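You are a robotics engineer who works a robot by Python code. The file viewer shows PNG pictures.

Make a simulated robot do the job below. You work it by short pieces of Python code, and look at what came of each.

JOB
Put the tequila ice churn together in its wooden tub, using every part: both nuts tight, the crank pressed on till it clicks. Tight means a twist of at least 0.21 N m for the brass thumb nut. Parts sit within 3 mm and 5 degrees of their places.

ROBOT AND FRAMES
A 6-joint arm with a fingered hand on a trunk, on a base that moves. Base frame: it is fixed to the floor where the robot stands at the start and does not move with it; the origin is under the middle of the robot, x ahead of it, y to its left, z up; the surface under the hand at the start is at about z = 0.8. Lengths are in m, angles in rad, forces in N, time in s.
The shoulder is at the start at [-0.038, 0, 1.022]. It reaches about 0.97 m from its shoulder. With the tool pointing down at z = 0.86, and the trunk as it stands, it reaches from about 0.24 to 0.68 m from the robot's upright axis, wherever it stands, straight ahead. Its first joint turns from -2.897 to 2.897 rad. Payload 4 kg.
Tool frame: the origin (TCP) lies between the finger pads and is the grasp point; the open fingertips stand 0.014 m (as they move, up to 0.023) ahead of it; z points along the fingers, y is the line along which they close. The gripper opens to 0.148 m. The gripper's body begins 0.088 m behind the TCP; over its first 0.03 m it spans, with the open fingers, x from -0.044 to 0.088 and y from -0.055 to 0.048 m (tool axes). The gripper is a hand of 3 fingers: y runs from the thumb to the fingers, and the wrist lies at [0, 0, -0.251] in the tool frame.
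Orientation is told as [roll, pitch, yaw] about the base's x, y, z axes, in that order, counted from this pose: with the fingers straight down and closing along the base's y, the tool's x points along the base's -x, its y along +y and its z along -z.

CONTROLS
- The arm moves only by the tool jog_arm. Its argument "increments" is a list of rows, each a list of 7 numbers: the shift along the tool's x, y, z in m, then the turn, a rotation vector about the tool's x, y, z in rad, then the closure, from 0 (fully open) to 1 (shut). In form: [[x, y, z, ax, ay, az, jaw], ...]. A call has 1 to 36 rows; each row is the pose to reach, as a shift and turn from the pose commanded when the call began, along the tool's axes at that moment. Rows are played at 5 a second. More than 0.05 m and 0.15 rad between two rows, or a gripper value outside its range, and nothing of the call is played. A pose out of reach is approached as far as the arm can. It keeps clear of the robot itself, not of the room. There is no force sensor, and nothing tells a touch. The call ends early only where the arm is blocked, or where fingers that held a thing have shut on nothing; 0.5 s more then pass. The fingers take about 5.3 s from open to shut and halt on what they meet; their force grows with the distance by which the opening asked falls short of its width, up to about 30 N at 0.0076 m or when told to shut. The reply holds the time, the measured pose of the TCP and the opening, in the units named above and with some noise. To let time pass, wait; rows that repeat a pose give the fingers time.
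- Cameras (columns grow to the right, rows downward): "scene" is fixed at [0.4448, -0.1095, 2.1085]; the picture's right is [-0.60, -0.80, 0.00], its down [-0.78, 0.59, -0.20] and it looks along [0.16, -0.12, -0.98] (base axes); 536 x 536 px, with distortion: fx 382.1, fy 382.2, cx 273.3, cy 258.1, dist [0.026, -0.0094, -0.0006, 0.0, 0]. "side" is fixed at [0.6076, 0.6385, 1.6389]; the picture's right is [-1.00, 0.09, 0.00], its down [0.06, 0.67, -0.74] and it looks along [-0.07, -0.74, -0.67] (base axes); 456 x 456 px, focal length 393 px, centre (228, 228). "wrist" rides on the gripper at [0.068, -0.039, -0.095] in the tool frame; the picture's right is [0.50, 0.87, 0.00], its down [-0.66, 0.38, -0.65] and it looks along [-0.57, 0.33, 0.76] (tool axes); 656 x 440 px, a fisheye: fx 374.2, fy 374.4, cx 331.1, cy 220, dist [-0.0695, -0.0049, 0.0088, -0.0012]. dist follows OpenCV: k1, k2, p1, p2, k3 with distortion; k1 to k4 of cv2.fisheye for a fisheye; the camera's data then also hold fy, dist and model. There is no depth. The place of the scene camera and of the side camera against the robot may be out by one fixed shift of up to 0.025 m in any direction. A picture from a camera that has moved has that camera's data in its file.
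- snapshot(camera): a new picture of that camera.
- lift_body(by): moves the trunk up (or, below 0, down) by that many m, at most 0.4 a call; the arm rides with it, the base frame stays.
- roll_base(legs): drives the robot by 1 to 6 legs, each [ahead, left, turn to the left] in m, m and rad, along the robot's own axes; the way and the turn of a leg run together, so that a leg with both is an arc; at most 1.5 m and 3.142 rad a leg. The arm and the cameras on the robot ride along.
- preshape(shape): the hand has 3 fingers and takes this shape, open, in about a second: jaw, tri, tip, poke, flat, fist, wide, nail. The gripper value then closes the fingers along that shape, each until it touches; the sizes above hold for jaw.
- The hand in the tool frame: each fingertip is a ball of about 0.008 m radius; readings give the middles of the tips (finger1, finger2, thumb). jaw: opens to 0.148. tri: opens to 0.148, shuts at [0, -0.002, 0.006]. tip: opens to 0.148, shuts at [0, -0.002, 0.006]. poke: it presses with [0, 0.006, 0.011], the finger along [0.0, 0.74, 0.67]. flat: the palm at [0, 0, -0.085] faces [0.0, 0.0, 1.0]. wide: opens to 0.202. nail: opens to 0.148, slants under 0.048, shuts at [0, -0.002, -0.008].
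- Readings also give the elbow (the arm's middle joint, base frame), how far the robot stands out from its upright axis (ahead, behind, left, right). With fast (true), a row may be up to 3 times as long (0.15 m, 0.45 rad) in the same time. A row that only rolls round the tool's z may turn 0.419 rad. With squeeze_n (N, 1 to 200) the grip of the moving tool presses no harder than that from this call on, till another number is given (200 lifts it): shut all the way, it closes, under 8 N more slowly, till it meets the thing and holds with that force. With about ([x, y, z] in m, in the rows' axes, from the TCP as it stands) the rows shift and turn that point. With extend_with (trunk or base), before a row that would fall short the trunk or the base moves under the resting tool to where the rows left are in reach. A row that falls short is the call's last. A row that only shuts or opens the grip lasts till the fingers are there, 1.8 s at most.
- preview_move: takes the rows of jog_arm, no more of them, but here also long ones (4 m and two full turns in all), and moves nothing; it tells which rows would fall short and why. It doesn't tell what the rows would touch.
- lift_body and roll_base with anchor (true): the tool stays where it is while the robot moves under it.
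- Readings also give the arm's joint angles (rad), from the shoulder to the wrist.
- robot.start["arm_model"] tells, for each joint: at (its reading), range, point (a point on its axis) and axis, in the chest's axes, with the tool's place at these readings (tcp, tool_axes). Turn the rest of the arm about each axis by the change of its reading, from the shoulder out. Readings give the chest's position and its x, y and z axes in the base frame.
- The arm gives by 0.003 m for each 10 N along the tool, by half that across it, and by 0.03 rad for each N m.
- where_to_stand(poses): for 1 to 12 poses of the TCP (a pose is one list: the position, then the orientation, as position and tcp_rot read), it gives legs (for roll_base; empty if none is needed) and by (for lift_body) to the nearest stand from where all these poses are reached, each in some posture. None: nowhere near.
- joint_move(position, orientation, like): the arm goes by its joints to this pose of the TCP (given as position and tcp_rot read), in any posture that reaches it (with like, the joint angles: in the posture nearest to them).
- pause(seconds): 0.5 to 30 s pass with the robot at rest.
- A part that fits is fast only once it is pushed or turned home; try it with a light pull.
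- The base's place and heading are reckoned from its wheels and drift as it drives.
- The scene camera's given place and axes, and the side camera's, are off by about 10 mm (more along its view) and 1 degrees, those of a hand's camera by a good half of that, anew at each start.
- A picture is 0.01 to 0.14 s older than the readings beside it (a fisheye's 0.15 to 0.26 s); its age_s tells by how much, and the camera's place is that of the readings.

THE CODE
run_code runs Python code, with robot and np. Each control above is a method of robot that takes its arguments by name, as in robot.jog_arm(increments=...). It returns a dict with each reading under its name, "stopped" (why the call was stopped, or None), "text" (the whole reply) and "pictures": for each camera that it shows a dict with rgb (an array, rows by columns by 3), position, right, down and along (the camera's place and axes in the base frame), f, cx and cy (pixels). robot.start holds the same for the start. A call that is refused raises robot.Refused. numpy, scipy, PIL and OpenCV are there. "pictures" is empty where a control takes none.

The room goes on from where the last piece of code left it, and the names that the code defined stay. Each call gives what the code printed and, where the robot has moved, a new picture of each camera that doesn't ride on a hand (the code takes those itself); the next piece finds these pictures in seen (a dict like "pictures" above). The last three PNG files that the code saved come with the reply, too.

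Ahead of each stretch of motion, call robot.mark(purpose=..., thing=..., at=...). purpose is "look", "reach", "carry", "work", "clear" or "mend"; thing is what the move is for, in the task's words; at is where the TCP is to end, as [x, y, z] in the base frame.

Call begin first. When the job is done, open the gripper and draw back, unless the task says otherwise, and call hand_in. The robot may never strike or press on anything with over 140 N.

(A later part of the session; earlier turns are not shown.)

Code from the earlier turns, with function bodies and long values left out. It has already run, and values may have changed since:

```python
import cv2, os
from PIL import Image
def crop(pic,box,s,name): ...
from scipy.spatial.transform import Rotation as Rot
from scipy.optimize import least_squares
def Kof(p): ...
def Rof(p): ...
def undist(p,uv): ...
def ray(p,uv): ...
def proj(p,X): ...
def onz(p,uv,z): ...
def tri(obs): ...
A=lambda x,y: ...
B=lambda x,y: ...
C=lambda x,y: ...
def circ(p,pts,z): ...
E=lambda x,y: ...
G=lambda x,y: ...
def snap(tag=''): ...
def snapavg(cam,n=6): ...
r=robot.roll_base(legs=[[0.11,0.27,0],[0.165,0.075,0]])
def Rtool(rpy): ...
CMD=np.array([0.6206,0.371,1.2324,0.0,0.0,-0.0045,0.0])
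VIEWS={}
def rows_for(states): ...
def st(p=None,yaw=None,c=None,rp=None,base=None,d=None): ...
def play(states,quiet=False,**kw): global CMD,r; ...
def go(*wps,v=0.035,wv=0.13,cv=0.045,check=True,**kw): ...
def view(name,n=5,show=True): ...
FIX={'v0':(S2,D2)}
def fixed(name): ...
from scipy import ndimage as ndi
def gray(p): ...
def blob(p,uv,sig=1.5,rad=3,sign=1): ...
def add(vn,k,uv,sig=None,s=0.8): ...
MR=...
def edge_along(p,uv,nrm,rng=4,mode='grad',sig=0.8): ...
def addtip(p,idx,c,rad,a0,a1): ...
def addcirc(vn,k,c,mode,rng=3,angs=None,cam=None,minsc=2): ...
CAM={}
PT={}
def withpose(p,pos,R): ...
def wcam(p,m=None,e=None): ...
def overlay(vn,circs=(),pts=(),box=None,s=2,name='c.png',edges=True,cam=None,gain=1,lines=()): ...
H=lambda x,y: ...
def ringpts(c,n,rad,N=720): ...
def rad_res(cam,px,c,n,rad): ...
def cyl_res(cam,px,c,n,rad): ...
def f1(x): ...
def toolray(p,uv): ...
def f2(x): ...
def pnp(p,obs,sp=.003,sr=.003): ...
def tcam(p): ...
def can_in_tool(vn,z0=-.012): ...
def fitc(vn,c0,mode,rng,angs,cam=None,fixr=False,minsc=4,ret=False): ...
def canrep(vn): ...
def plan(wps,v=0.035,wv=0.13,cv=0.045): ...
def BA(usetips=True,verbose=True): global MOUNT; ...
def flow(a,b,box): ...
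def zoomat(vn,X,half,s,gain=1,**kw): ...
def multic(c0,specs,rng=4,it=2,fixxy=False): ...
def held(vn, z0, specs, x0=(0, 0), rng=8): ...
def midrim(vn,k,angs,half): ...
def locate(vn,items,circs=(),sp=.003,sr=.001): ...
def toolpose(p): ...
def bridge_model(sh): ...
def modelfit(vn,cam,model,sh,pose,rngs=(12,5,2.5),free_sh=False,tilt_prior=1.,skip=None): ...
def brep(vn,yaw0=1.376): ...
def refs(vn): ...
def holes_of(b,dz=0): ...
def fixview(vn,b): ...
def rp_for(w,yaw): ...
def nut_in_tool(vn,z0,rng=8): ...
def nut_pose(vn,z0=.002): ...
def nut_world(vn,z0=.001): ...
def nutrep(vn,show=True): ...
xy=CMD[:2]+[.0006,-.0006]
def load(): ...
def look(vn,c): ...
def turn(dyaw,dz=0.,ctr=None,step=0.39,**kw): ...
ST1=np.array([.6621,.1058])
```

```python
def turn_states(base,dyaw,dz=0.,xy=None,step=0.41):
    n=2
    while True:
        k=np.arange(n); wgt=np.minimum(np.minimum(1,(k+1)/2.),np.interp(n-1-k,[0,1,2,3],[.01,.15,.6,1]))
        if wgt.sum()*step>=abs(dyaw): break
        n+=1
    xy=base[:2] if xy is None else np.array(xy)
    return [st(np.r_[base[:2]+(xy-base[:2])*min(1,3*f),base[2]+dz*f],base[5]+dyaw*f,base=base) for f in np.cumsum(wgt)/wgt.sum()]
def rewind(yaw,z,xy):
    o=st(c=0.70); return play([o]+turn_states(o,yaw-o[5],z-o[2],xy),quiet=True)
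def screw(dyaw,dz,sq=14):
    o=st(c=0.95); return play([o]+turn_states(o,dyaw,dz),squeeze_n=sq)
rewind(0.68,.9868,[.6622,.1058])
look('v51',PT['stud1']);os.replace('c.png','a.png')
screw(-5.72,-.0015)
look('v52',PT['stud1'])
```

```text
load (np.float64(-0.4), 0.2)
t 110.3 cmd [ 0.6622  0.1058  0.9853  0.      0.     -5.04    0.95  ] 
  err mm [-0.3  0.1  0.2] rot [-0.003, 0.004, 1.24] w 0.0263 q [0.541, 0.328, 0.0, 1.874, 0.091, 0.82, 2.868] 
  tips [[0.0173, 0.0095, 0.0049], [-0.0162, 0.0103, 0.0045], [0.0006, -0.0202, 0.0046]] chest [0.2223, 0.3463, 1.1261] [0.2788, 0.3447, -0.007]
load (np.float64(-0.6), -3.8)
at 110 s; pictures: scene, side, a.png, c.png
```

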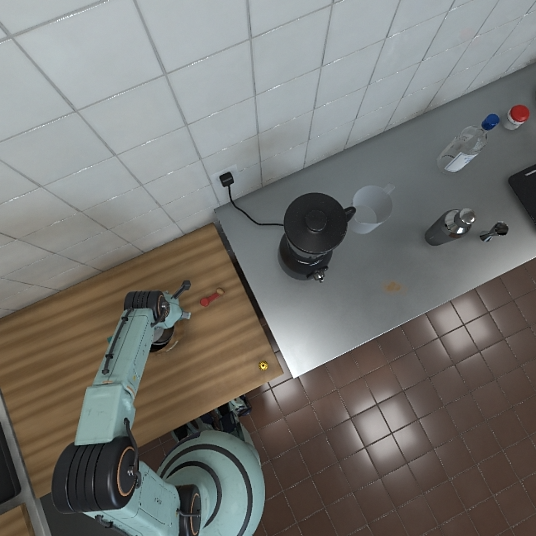

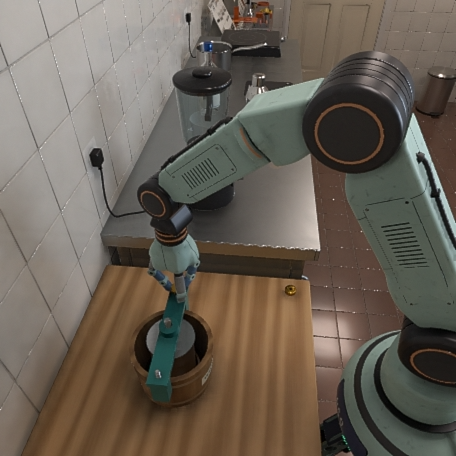

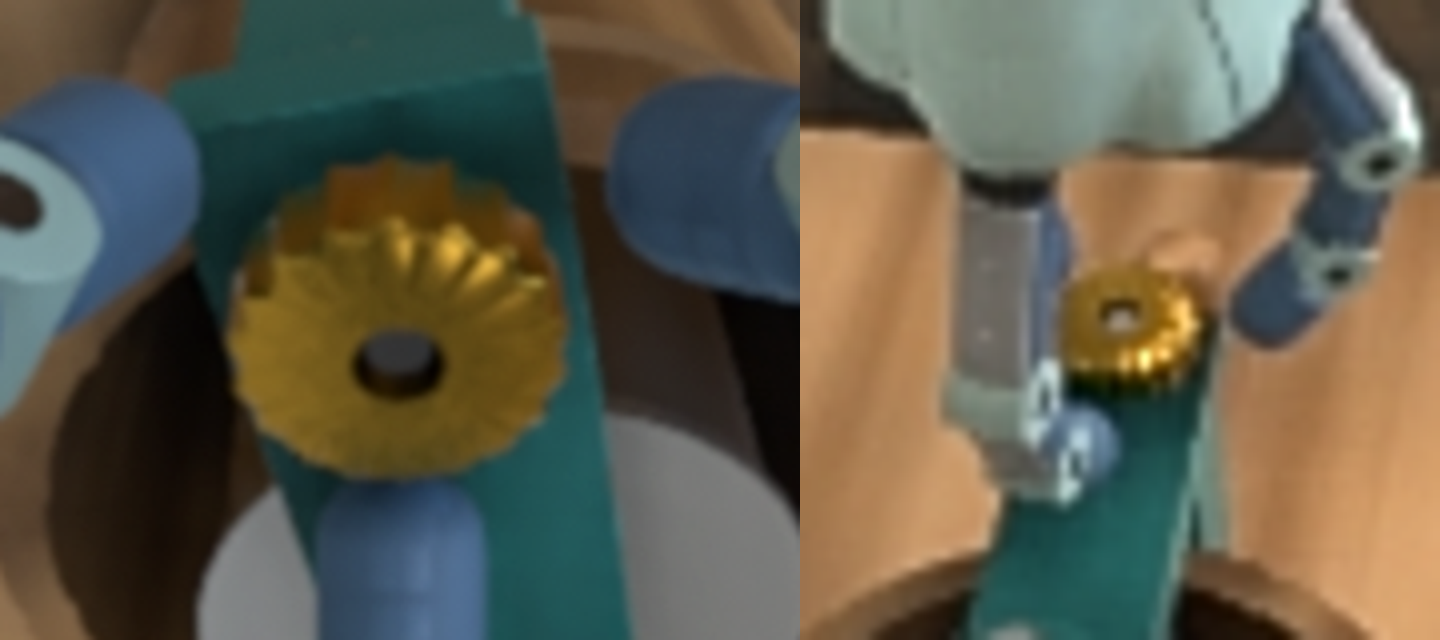

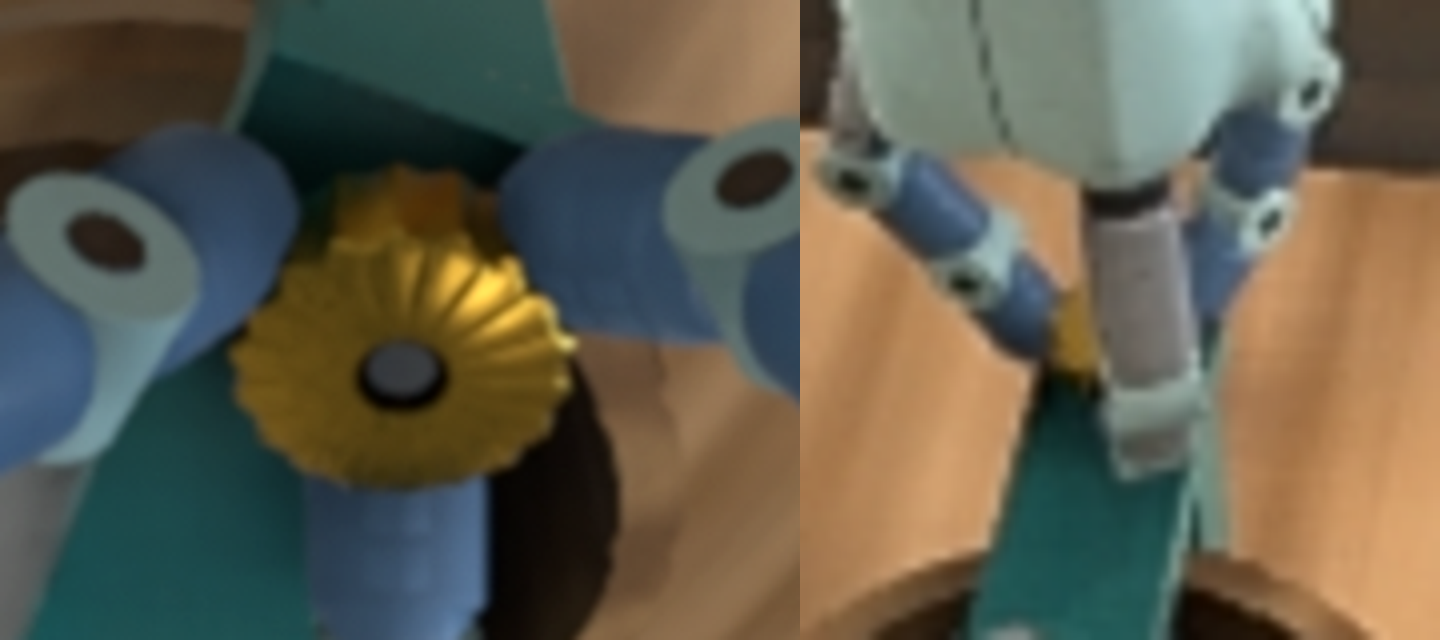

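```python
VIEWS['Dref']=FIX['v40'][1]
def tubmoved(vn,box=(143,365,175,400)):
    VIEWS['Dx']=FIX[vn][1];print('tub shift px',flow('Dref','Dx',box),flow('Dref','Dx',(195,355,218,390)))
tubmoved('v52')
def screw(dyaw,dz,sq=14,dip=.001):
    o=st(c=0.95); S_=turn_states(o,dyaw,dz)
    for s in S_: s[2]-=dip
    return play([o]+S_,squeeze_n=sq)
ST1=np.array([.6624,.1057])
for i,z in enumerate((.9858,.9847)):
    rewind(0.68,z,ST1); screw(-5.72,-.0014); look('v%d'%(53+i),PT['stud1']); tubmoved('v%d'%(53+i))
    if i==0: os.replace('c.png','a.png')
    if r['stopped']: break
```

```text
tub shift px (array([-0.09, -0.05]), 0.994) (array([-0.01,  0.08]), 0.982)
t 119.3 cmd [ 0.6624  0.1057  0.9834  0.      0.     -5.04    0.95  ] 
  err mm [ 0.3 -0.6  0.7] rot [-0.001, 0.005, 1.241] w 0.0248 q [0.541, 0.332, 0.0, 1.869, 0.091, 0.824, 2.868] 
  tips [[0.0185, 0.0075, 0.005], [-0.0179, 0.01, 0.0051], [0.0, -0.0188, 0.0063]] chest [0.2218, 0.3463, 1.126] [0.2788, 0.3447, -0.007]
load (np.float64(0.7), 1.2)
tub shift px (array([-0.49, -0.37]), 0.968) (array([0.01, 0.07]), 0.983)
t 129.7 cmd [ 0.6624  0.1057  0.9823  0.      0.     -5.04    0.95  ] 
  err mm [2.1 1.7 3.7] rot [-0.004, 0.007, 1.241] w 0.0062 q [0.538, 0.328, 0.0, 1.869, 0.087, 0.826, 2.875] 
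  tips [[0.0015, 0.0122, 0.0037], [-0.0113, 0.0062, 0.0067], [0.0002, -0.0117, 0.0057]] chest [0.2222, 0.3453, 1.1247] [0.2787, 0.3448, -0.007]
load (np.float64(3.5), -2.8)
Traceback (most recent call last):
  File "code71", line 12, in <module>
    rewind(0.68,z,ST1); screw(-5.72,-.0014); look('v%d'%(53+i),PT['stud1']); tubmoved('v%d'%(53+i))
                                                                             ~~~~~~~~^^^^^^^^^^^^^^
  File "code71", line 4, in tubmoved
    VIEWS['Dx']=FIX[vn][1];print('tub shift px',flow('Dref','Dx',box),flow('Dref','Dx',(195,355,218,390)))
                                                ~~~~^^^^^^^^^^^^^^^^^
  File "code35", line 7, in flow
    cc,M=cv2.findTransformECC(ga[y0:y1,x0:x1],gb,M,cv2.MOTION_TRANSLATION,(3,100,1e-6),None,3)
         ~~~~~~~~~~~~~~~~~~~~^^^^^^^^^^^^^^^^^^^^^^^^^^^^^^^^^^^^^^^^^^^^^^^^^^^^^^^^^^^^^^^^^
cv2.error: OpenCV(4.12.0) /io/opencv/modules/video/src/ecc.cpp:589: error: (-7:Iterations do not converge) The algorithm stopped before its convergence. The correlation is going to be minimized. Images may be uncorrelated or non-overlapped in function 'findTransformECC'
at 130 s; pictures: scene, side, a.png, c.png
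```

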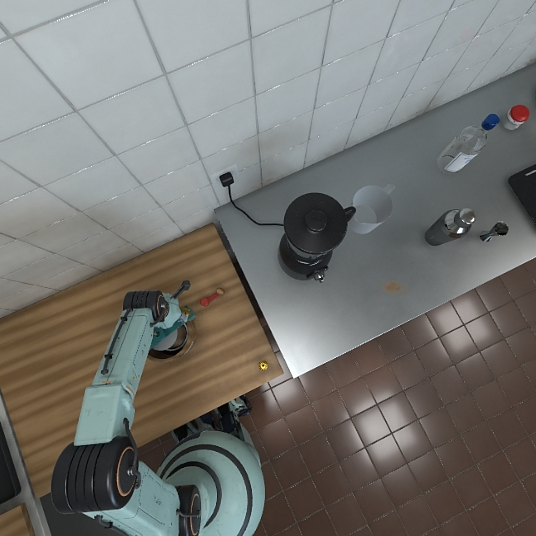

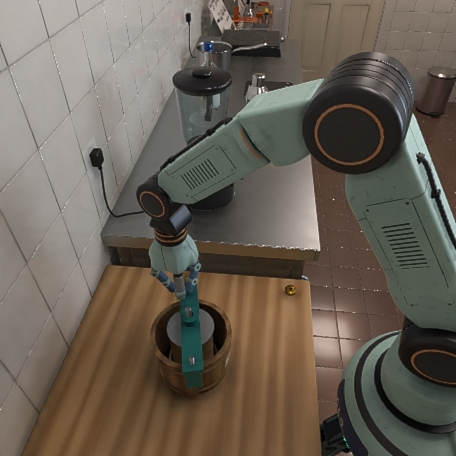

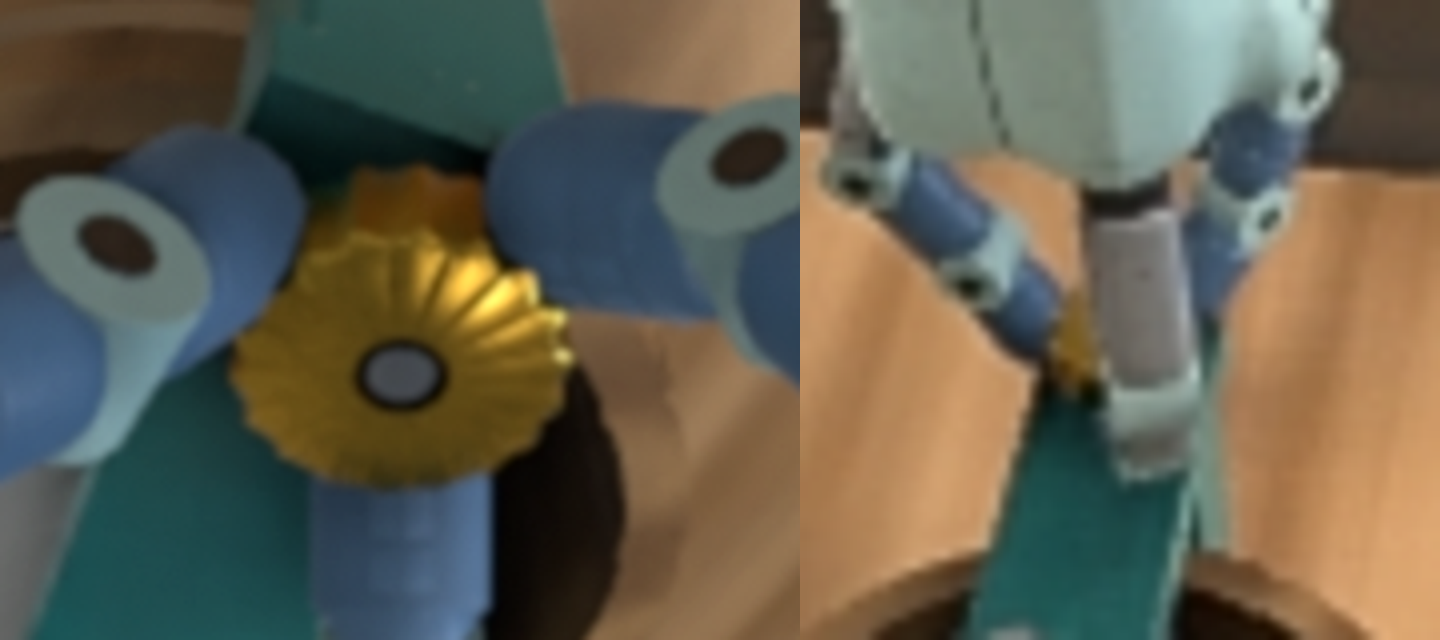

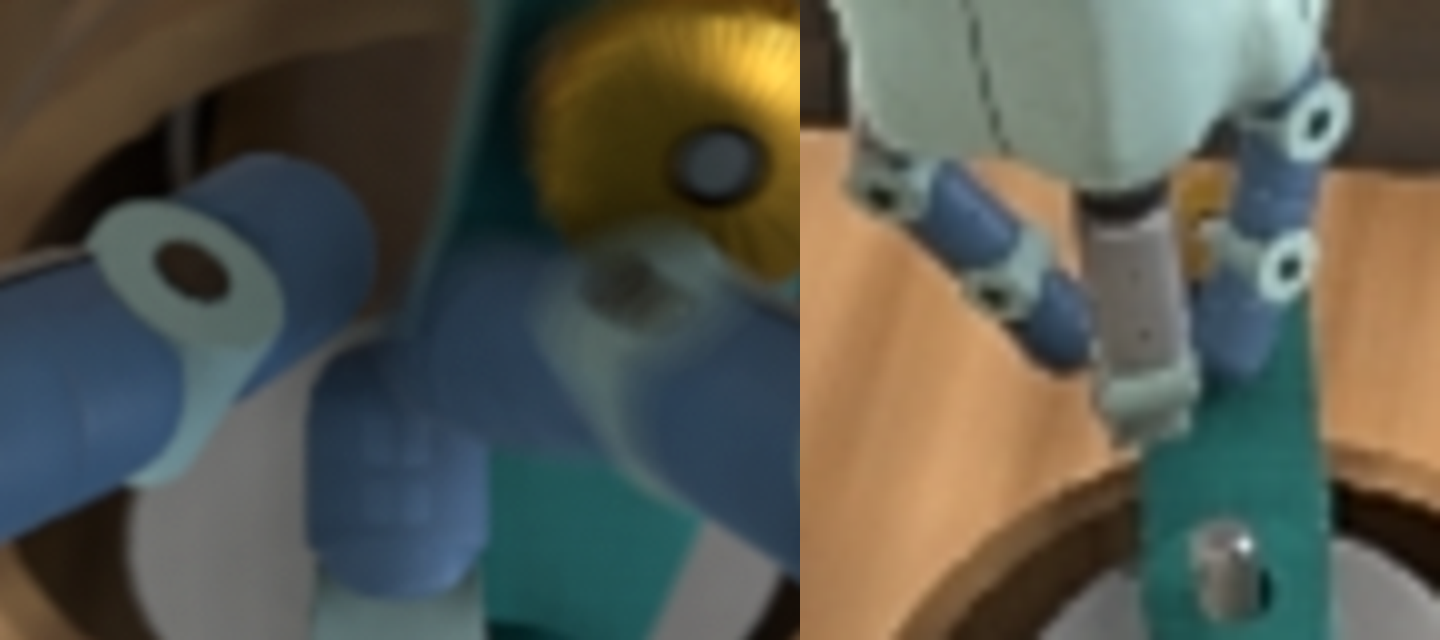

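```python
print(r['text'])
view('v55');fixed('v55');print(VIEWS['v55']['position'],VIEWS['v55']['sd'])
Image.fromarray(np.hstack([np.array(Image.fromarray(FIX[v][1]['rgb']).crop((120,255,245,410)).resize((750,930),Image.BICUBIC)) for v in('v53','v55')])).save('a.png')
Image.fromarray(np.hstack([np.array(Image.fromarray(FIX[v][0]['rgb']).crop((110,270,235,375)).resize((750,630),Image.BICUBIC)) for v in('v53','v55')])).save('b.png')
```

```text
clock: 129.7
position: [0.6645, 0.1074, 0.986]
tcp_rot: [-0.004, 0.007, 1.241]
grip_width: 0.0062
shape: jaw
fingertips: [[0.0015, 0.0122, 0.0037], [-0.0113, 0.0062, 0.0067], [0.0002, -0.0117, 0.0057]]
joint angles: [0.538, 0.328, 0.0, 1.869, 0.087, 0.826, 2.875]
elbow: [0.4317, 0.2641, 1.4437]
joints allow a turn about the tool's z of: [0.0, -5.76]
trunk travel left (down, up): [-0.272, 0.045]
robot x, y, heading: [0.2787, 0.3448, -0.007]
stands out: [0.448, 0.28, 0.355, 0.341]
chest position: [0.2222, 0.3453, 1.1247]
chest axes: [[0.9908, -0.0045, -0.1356], [0.0045, 1.0, -0.0007], [0.1356, 0.0001, 0.9908]]
[0.677  0.0298 1.0805] 4.0107842530055695
at 130 s; pictures: c.png, a.png, b.png
```

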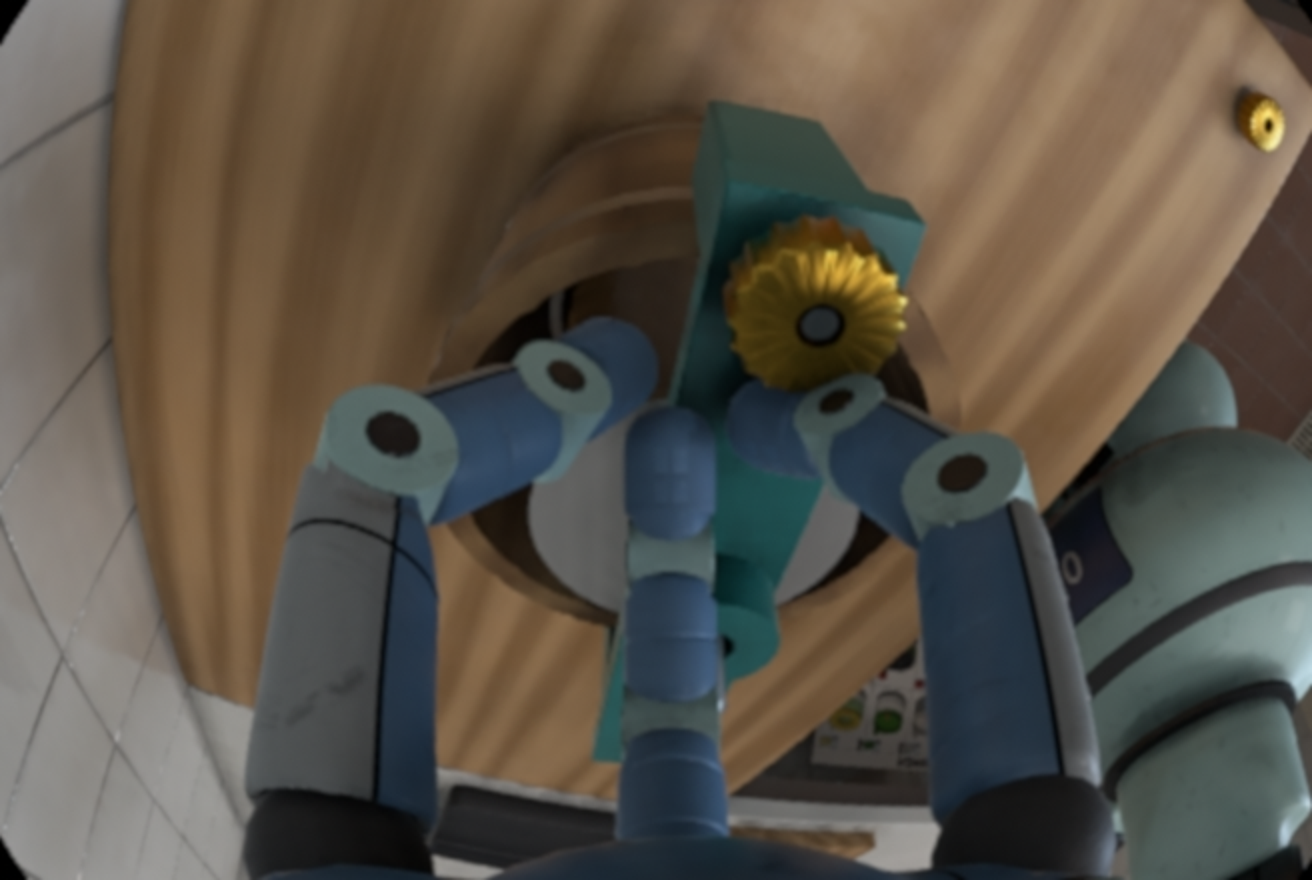

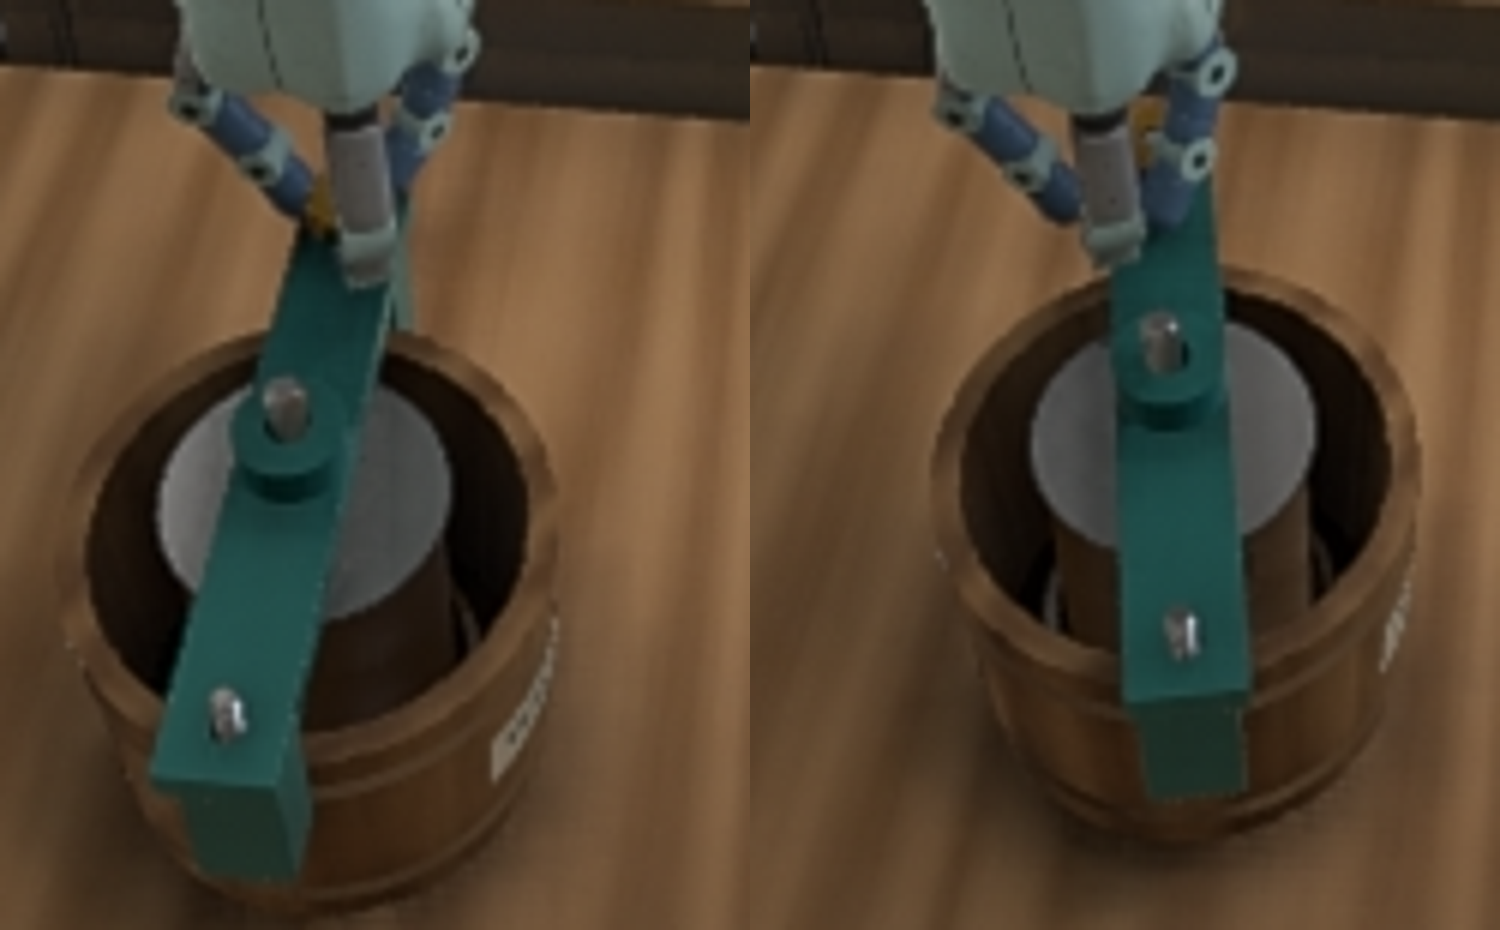

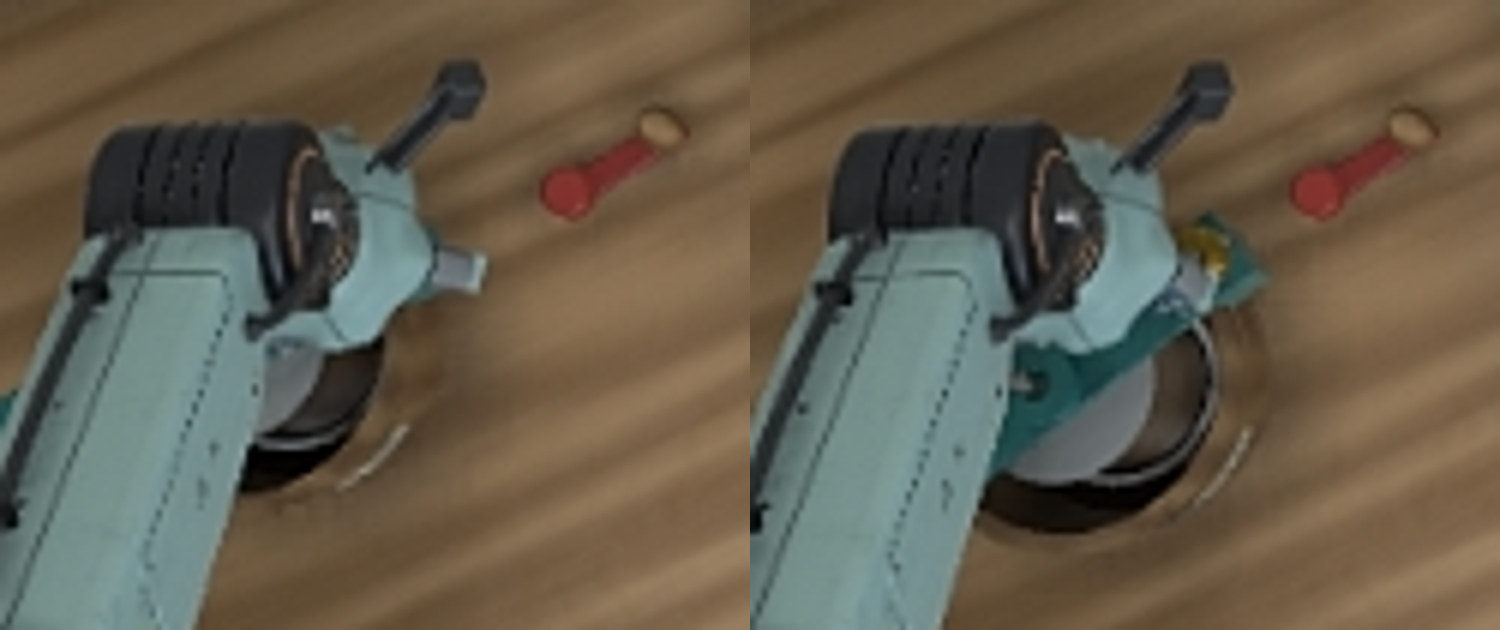

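```python
v55=VIEWS['v55'];v55['wt']=[.5,0,.5];q=wcam(v55)
def plate_z(q,a,b,wd=.0376): 
    z=least_squares(lambda z:np.linalg.norm(onz(q,a,z[0])-onz(q,b,z[0]))-wd,[.966]).x[0];return z,onz(q,a,z),onz(q,b,z)
print('v55',plate_z(q,C(722,182),C(924,226)),[onz(q,C(820,324),z) for z in(.98,.9835,.987)])
q44=wcam(VIEWS['v44']);print('v44',plate_z(q44,C(585,211),C(737,194)),[ (onz(q44,C(669,262),z)) for z in(.966,.969,.972)])
VIEWS['Dx']=FIX['v55'][1]
J=lambda x,y:(120+(x-750+.5)/6-.5,255+(y+.5)/6-.5)
print('stud2',onz(CAM['D'],J(1178,619),.9835),'shaft',onz(CAM['D'],J(1160,322),1.003))
print('lid',fitc('Dx',np.r_[.642,.172,.9425,.0484],'grad',4,np.r_[-50:60:8,125:240:8],cam=CAM['D']))
ims=[overlay('v55',box=(340,70,480,210),s=5,gain=1.8,name=None),overlay('v21',box=(5,70,105,170),s=7,gain=1.3,name=None)]
Image.fromarray(np.hstack(ims)).save('a.png')
ims=[overlay('v23',box=(600,235,656,291),s=12,gain=1.5,name=None)]
VIEWS['Dy']=FIX['v51'][1];ims.append(zoomat('Dy',PT['stud1'],14,24,1.7))
Image.fromarray(np.hstack(ims)).save('b.png')
```

```text
v55 (np.float64(0.969326293301644), array([0.6617, 0.0657, 0.9693]), array([0.6241, 0.0648, 0.9693])) [array([0.6408, 0.0835, 0.98  ]), array([0.6421, 0.0816, 0.9835]), array([0.6434, 0.0797, 0.987 ])]
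v44 (np.float64(0.9657498823671199), array([0.6787, 0.0864, 0.9657]), array([0.642 , 0.0946, 0.9657])) [array([0.664 , 0.1072, 0.966 ]), array([0.6635, 0.1057, 0.969 ]), array([0.663 , 0.1042, 0.972 ])]
stud2 [0.6392 0.2714 0.9835] shaft [0.6416 0.1766 1.003 ]
lid (array([0.6411, 0.1771, 0.9425, 0.0485]), 29, 0.11)
at 130 s; pictures: a.png, b.png
```

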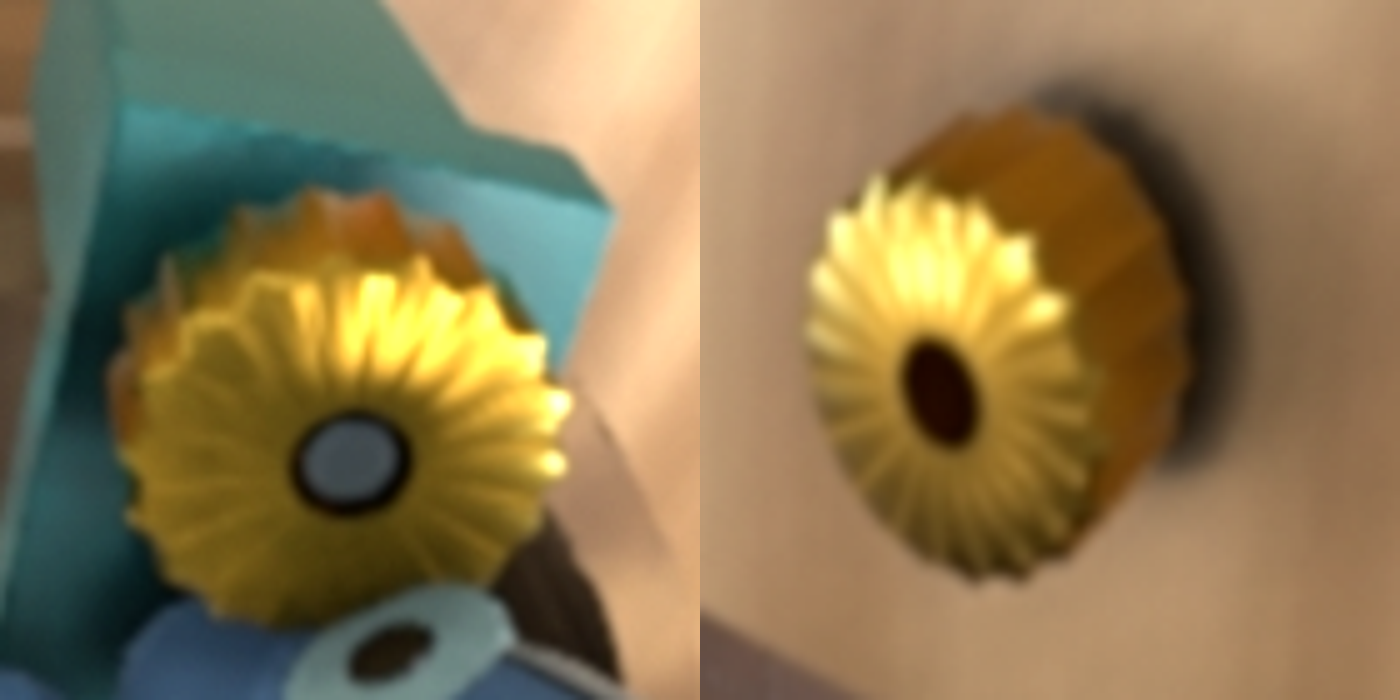

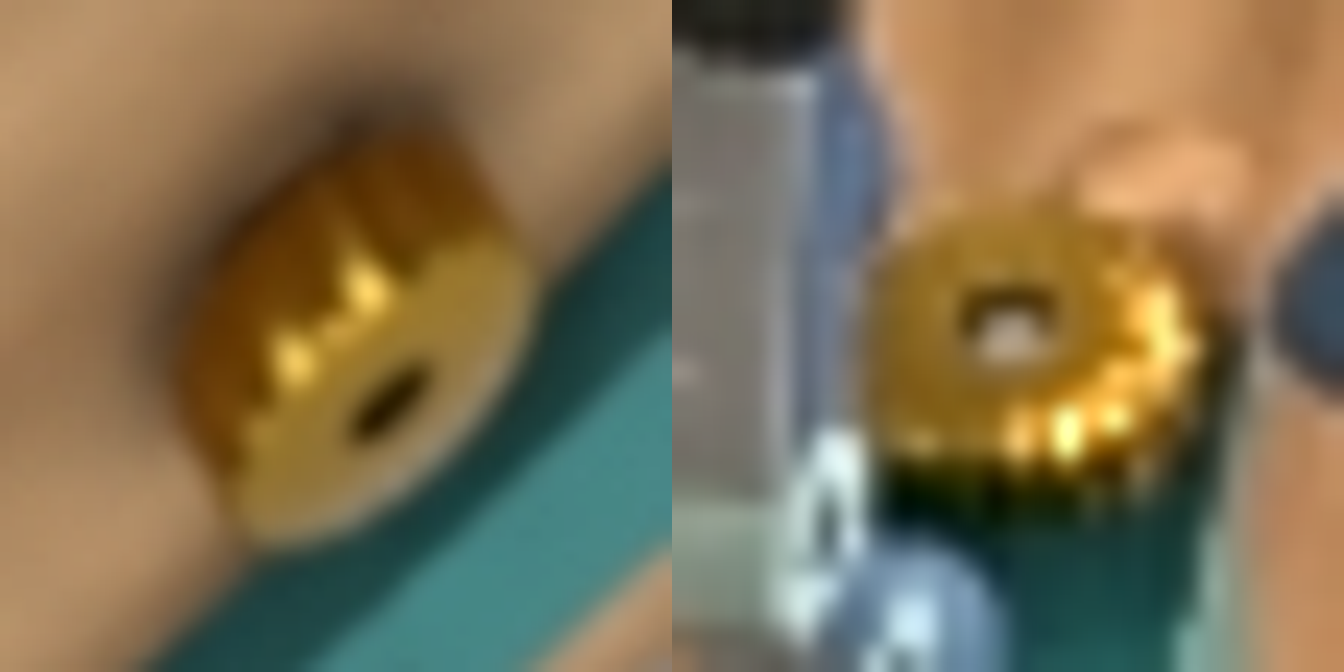

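```python
def bg_points(q,uv):
    d=np.atleast_2d(ray(q,uv));o=q['position'];nw=np.array([.9808,-.195,0])
    tt=np.where(d[:,2]<-1e-3,(.801-o[2])/d[:,2],9);tw=np.where(d@nw>1e-3,(.90-o@nw)/(d@nw),9)
    t=np.minimum(np.minimum(tt,tw),2.);return o+d*t[:,None],t
def relpose(a,b,tubc):
    # pose of the hand in b against a, from the table and wall alone; returns deviation from the commanded change
    pa,pb=VIEWS[a],VIEWS[b]
    def cmdcam(p,e=np.zeros(6)):
        x=dict(p);x['tp']=(p['cmd'][:3],Rtool(p['cmd'][3:6]));return wcam(x,e=e)
    qa=cmdcam(pa);Y,X=np.mgrid[0:440,0:656];uv=np.c_[X.ravel(),Y.ravel()].astype(float)
    P,t=bg_points(qa,uv);d=(P-qa['position'])/t[:,None]
    ok=np.hypot(uv[:,0]-331,uv[:,1]-220)<350
    for z in np.r_[.80:.99:.02]:
        Q=qa['position']+d*((z-qa['position'][2])/d[:,2])[:,None]; ok&=~((d[:,2]<0)&(np.hypot(*(Q[:,:2]-tubc).T)<(.10 if z<.87 else .125)))
    ok&=(P[:,:2]@[.9808,-.195]>.30)&(t<1.2)
    hand=np.zeros((440,656),np.uint8);cv2.fillPoly(hand,[np.array([[85,440],[85,175],[230,125],[440,125],[575,175],[575,440]])],1);hand[400:]=1
    prep=lambda p:(lambda g:(ndi.gaussian_filter(g,1)-ndi.gaussian_filter(g,6)))(np.log(gray(p)+5))
    ga,gb=prep(pa),prep(pb);u0=proj(cmdcam(pb),P)
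    ok&=(hand.ravel()==0)&(u0[:,0]>8)&(u0[:,0]<648)&(u0[:,1]>8)&(u0[:,1]<430)&(np.hypot(u0[:,0]-331,u0[:,1]-220)<350)&(uv[:,1]>6)&(uv[:,0]>6)&(uv[:,0]<650)
    ok&=ndi.map_coordinates(hand,[u0[:,1],u0[:,0]],order=0)==0
    gm=np.hypot(*np.gradient(ga)).ravel();idx=np.where(ok)[0];idx=idx[np.argsort(-gm[idx])[:9000]]
    e=np.zeros(6)
    for sg in(3,0):
        A_=ndi.gaussian_filter(ga,sg).ravel()[idx];B_=ndi.gaussian_filter(gb,sg)
        def f(e):
            u=proj(cmdcam(pb,e*1e-3),P[idx]);return np.r_[(ndi.map_coordinates(B_,[u[:,1],u[:,0]],order=1)-A_)/.01,e[:5]/2]
        e=least_squares(f,e,loss='soft_l1',jac=lambda e:np.array([(f(e+h)-f(e-h))/.4 for h in np.eye(6)*.2]).T,max_nfev=25).x
    return np.round(e,1)
for a,b_ in(('v50','v52'),('v52','v53'),('v52','v55'),('v47','v48'),('v47','v51')): print(a,b_,relpose(a,b_,[.67,.19]))
for v in('v50','v52','v53','v55'):
    p=VIEWS[v];print(v,Rot.from_matrix(Rof(p)@MR.T@Rtool(p['cmd'][3:6]).T).as_rotvec()*1e3)
```

```text
v50 v52 [ 0.4 -0.4 -2.9 -0.8  0.6 18.4]
v52 v53 [ -0.3  -0.2   1.3  -0.6   1.7 -12. ]
v52 v55 [  0.1   0.9   3.2  -1.9   3.2 -31.1]
v47 v48 [ 0.3  0.2  1.6  0.2 -0.9 -0.1]
v47 v51 [  0.3  -0.2  -0.1   1.6   0.3 -27.9]
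v50 [-4.5137 -2.6595 -1.2272]
v52 [-6.5877 -2.2829 -1.8027]
v53 [-2.5805  2.2299 -3.9891]
v55 [-4.245   2.6214 -7.1468]
at 130 s; pictures: none, as the robot has not moved
```

```python
robot.mark(purpose='mend',thing='grip the first brass thumb nut again after slipping off',at=[0.642,0.082,0.987])
s1=st(d=[0.001,0.002,.012]);s2=st(d=[0,0,.026]);s3=st([.652,.094,1.012],c=.82);s4=st([.6418,.0817,1.012],c=.68)
T_=turn_states(s4,0.0-s4[5]);s5=T_[-1]
play([s1,s2,s3,s4]+T_[:-1]+[st([.6418,.0817,1.009],base=s5),st([.6418,.0817,1.0075],base=s5),st([.6418,.0817,1.0074],base=s5)])
view('v56');fixed('v56')
q=wcam(VIEWS['v56']);c1=fitc('v56',[.642,.0817,.9835,.0041],[1,0,-1.],6,None);print(c1,toolpose(VIEWS['v56'])[0])
overlay('v56',[c1[0]]);
```

```text
t 134.7 cmd [0.6418 0.0817 1.0074 0.     0.     0.     0.68  ] 
  err mm [ 0.2  0.8 -0.2] rot [-0.001, 0.002, 0.0] w 0.0477 q [0.614, 0.29, 0.0, 1.866, 0.099, 0.876, -2.25] 
  tips [[0.0271, 0.0166, 0.0063], [-0.0276, 0.0154, 0.0059], [0.0002, -0.0316, 0.0058]] chest [0.2216, 0.3451, 1.1258] [0.2788, 0.3447, -0.007]
(array([0.6448, 0.082 , 0.9835, 0.004 ]), 36, 0.03) [0.6423 0.0814 1.0071]
at 135 s; pictures: scene, side, c.png
```

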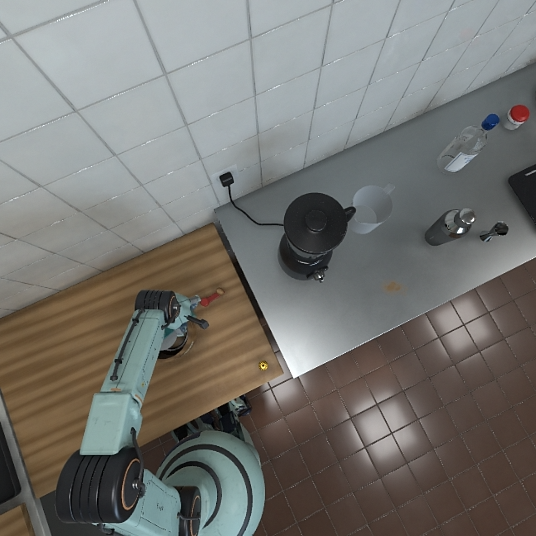

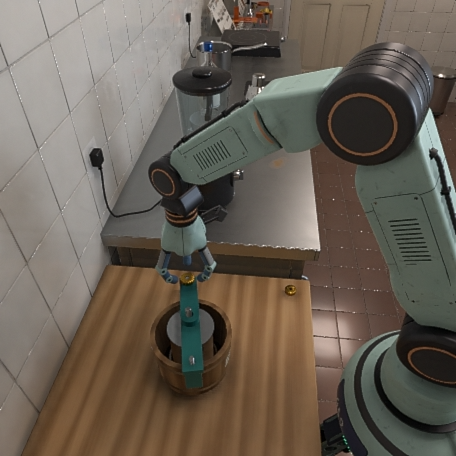

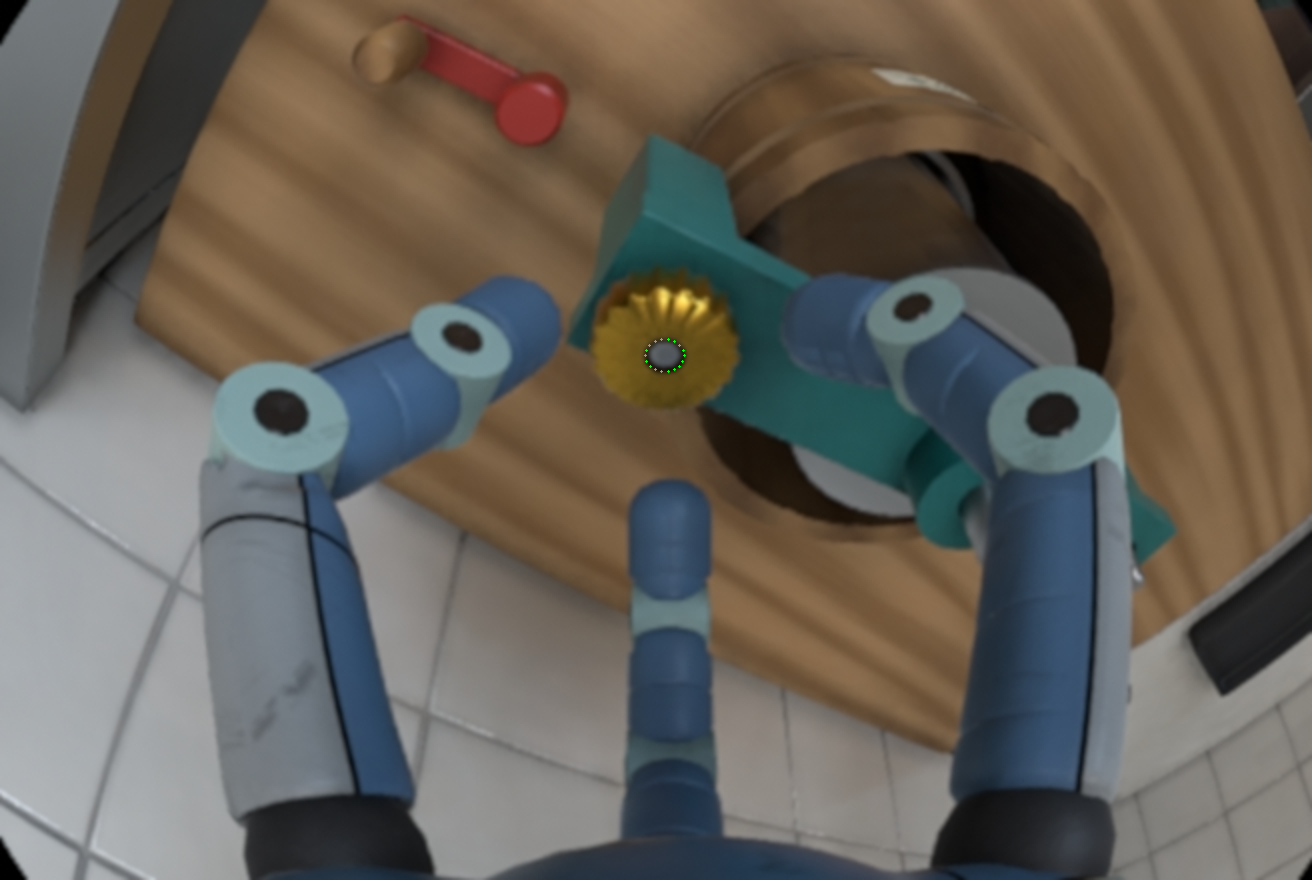

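```python
VIEWS['Dx']=FIX['v56'][1]
def stud_side(vn,X):
    p=FIX[vn][1];g=dict(rgb=np.dstack([p['rgb'][:,:,2]]*3));return blob(g,proj(CAM['D'],X),1.1,2.5,-1)
X=tri([(q,proj(q,c1[0][:3])),(CAM['D'],stud_side('v56',c1[0][:3]))]);print(X)
off=toolpose(VIEWS['v56'])[0]-CMD[:3];ST1=X[0][:2]-off[:2];print(ST1)
assert np.abs(ST1-CMD[:2]).max()<.004
play([st(np.r_[ST1,1.002],-.04),st(np.r_[ST1,.993],-.06,c=.70),st(np.r_[ST1,.988],-.06,c=.71),st(np.r_[ST1,.987],-.06,c=.71),st(np.r_[ST1,.9869],-.06,c=.71)])
view('v57');fixed('v57');c1=fitc('v57',np.r_[X[0],.0041],[1,0,-1.],6,None);print(c1,toolpose(VIEWS['v57'])[0],load())
```

```text
(array([0.6439, 0.0815, 0.9849]), [[0.1, -0.1], [-0.0, -0.0]])
[0.6433 0.0818]
t 135.8 cmd [ 0.6433  0.0818  0.9869  0.      0.     -0.06    0.71  ] 
  err mm [-0.3  0.6 -0.4] rot [0.0, 0.003, -0.056] w 0.0423 q [0.609, 0.325, 0.0, 1.881, 0.105, 0.827, -2.192] 
  tips [[0.0248, 0.015, 0.0065], [-0.0251, 0.0142, 0.0061], [0.0002, -0.0295, 0.0059]] chest [0.2216, 0.3451, 1.1258] [0.2788, 0.3447, -0.007]
(array([0.6436, 0.0808, 0.9849, 0.0039]), 36, 0.03) [0.6438 0.0813 0.9864] (np.float64(-1.4), 3.2)
at 136 s; pictures: scene, side, c.png
```

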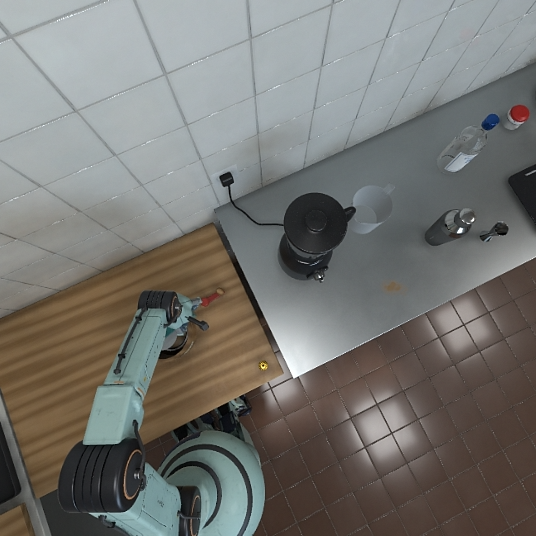

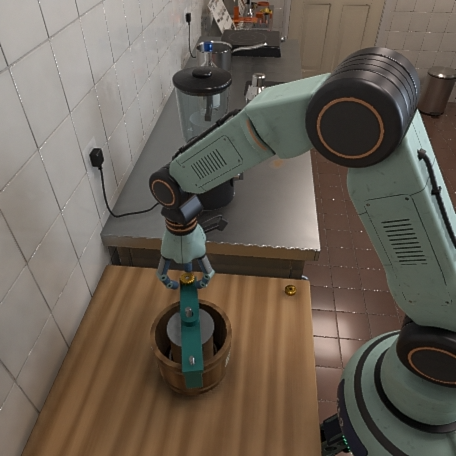

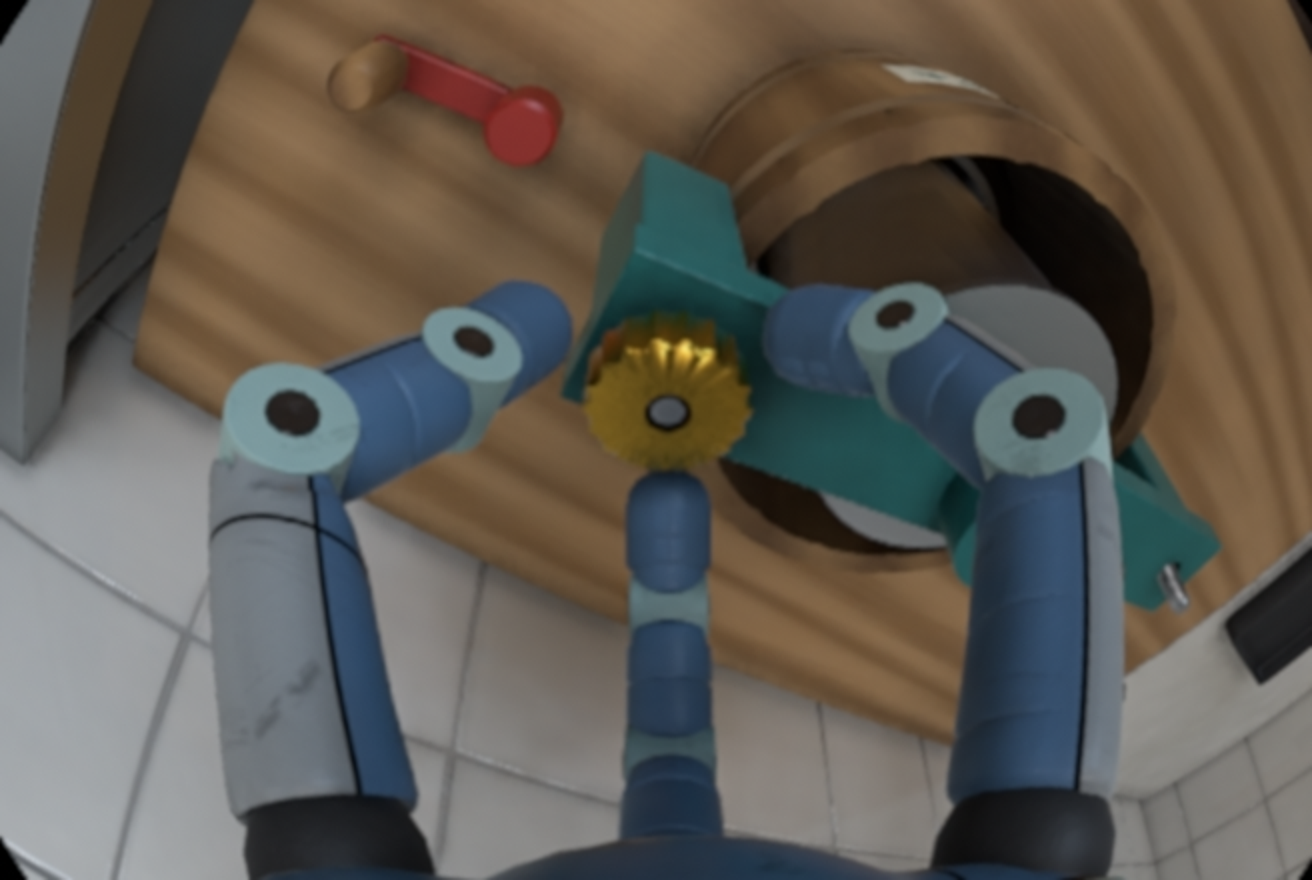

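```python
def knurl(vn,X,N=None):
    p=VIEWS[vn];q=wcam(p);c=fitc(vn,np.r_[X,.0041],[1,0,-1.],6,None)[0]
    t=np.linspace(0,2*np.pi,720,endpoint=False);img=p['rgb'].astype(float);g=img[:,:,0]+img[:,:,1]-2*img[:,:,2];pr=0
    for rad in(.0135,.014,.0145):
        u=proj(q,c[:3]+rad*np.c_[np.cos(t),np.sin(t),0*t]);v=ndi.map_coordinates(g,[u[:,1],u[:,0]],order=1);pr=pr+np.clip(v-ndi.gaussian_filter1d(v,14,mode='wrap'),-15,15)
    Fq=np.fft.rfft(pr);n=N or 12+int(np.argmax(np.abs(Fq[12:40])));return n,round(float(-np.angle(Fq[n])/n),3),round(float(np.abs(Fq[n])/np.median(np.abs(Fq[12:40]))),1)
NX=np.array([.6438,.0812,.9849])
print(knurl('v56',NX),knurl('v57',NX))
robot.mark(purpose='work',thing='tighten the first brass thumb nut',at=[0.6433,0.0818,0.987])
play([st(c=0.95)],squeeze_n=25)
def trep(vn,ref,X,tubc):
    view(vn);fixed(vn);e=relpose(ref,vn,tubc);print(vn,'give',e,'twist Nm %.2f'%(e[5]/30),'knurl',knurl(vn,X))
trep('v58','v57',NX,[.641,.177])
def twist(d):
    n=max(2,int(np.ceil(abs(d)/.08)));return play([st(yaw=CMD[5]+d*f) for f in list(np.arange(1,n+1)/n)+[1,1]])
twist(-.12)
trep('v59','v57',NX,[.641,.177])
```

```text
(18, -0.083, 14.7) (19, 0.108, 12.6)
t 137.1 cmd [ 0.6433  0.0818  0.9869  0.      0.     -0.06    0.95  ] 
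  err mm [ 0.1 -1.1 -0.8] rot [-0.002, 0.003, -0.054] w 0.0249 q [0.609, 0.326, 0.0, 1.881, 0.103, 0.824, -2.194] 
  tips [[0.0151, 0.0101, 0.0043], [-0.0155, 0.0093, 0.0046], [-0.0003, -0.0194, 0.0051]] chest [0.2218, 0.3446, 1.1258] [0.2788, 0.3447, -0.007]
v58 give [ 0.1 -1.2 -2.  -1.6 -0.1  1.6] twist Nm 0.05 knurl (19, 0.097, 6.9)
t 138.0 cmd [ 0.6433  0.0818  0.9869  0.      0.     -0.18    0.95  ] 
  err mm [-0.1 -0.8 -0.7] rot [-0.003, 0.003, -0.177] w 0.0251 q [0.607, 0.325, 0.0, 1.883, 0.099, 0.824, -2.072] 
  tips [[0.0164, 0.0089, 0.0045], [-0.0166, 0.0089, 0.0053], [-0.0003, -0.0194, 0.0051]] chest [0.222, 0.3454, 1.1263] [0.2788, 0.3447, -0.007]
v59 give [-0.7 -1.2 -3.6 -1.6 -3.9  3.1] twist Nm 0.10 knurl (19, -0.029, 6.8)
at 138 s; pictures: scene, side, c.png
```

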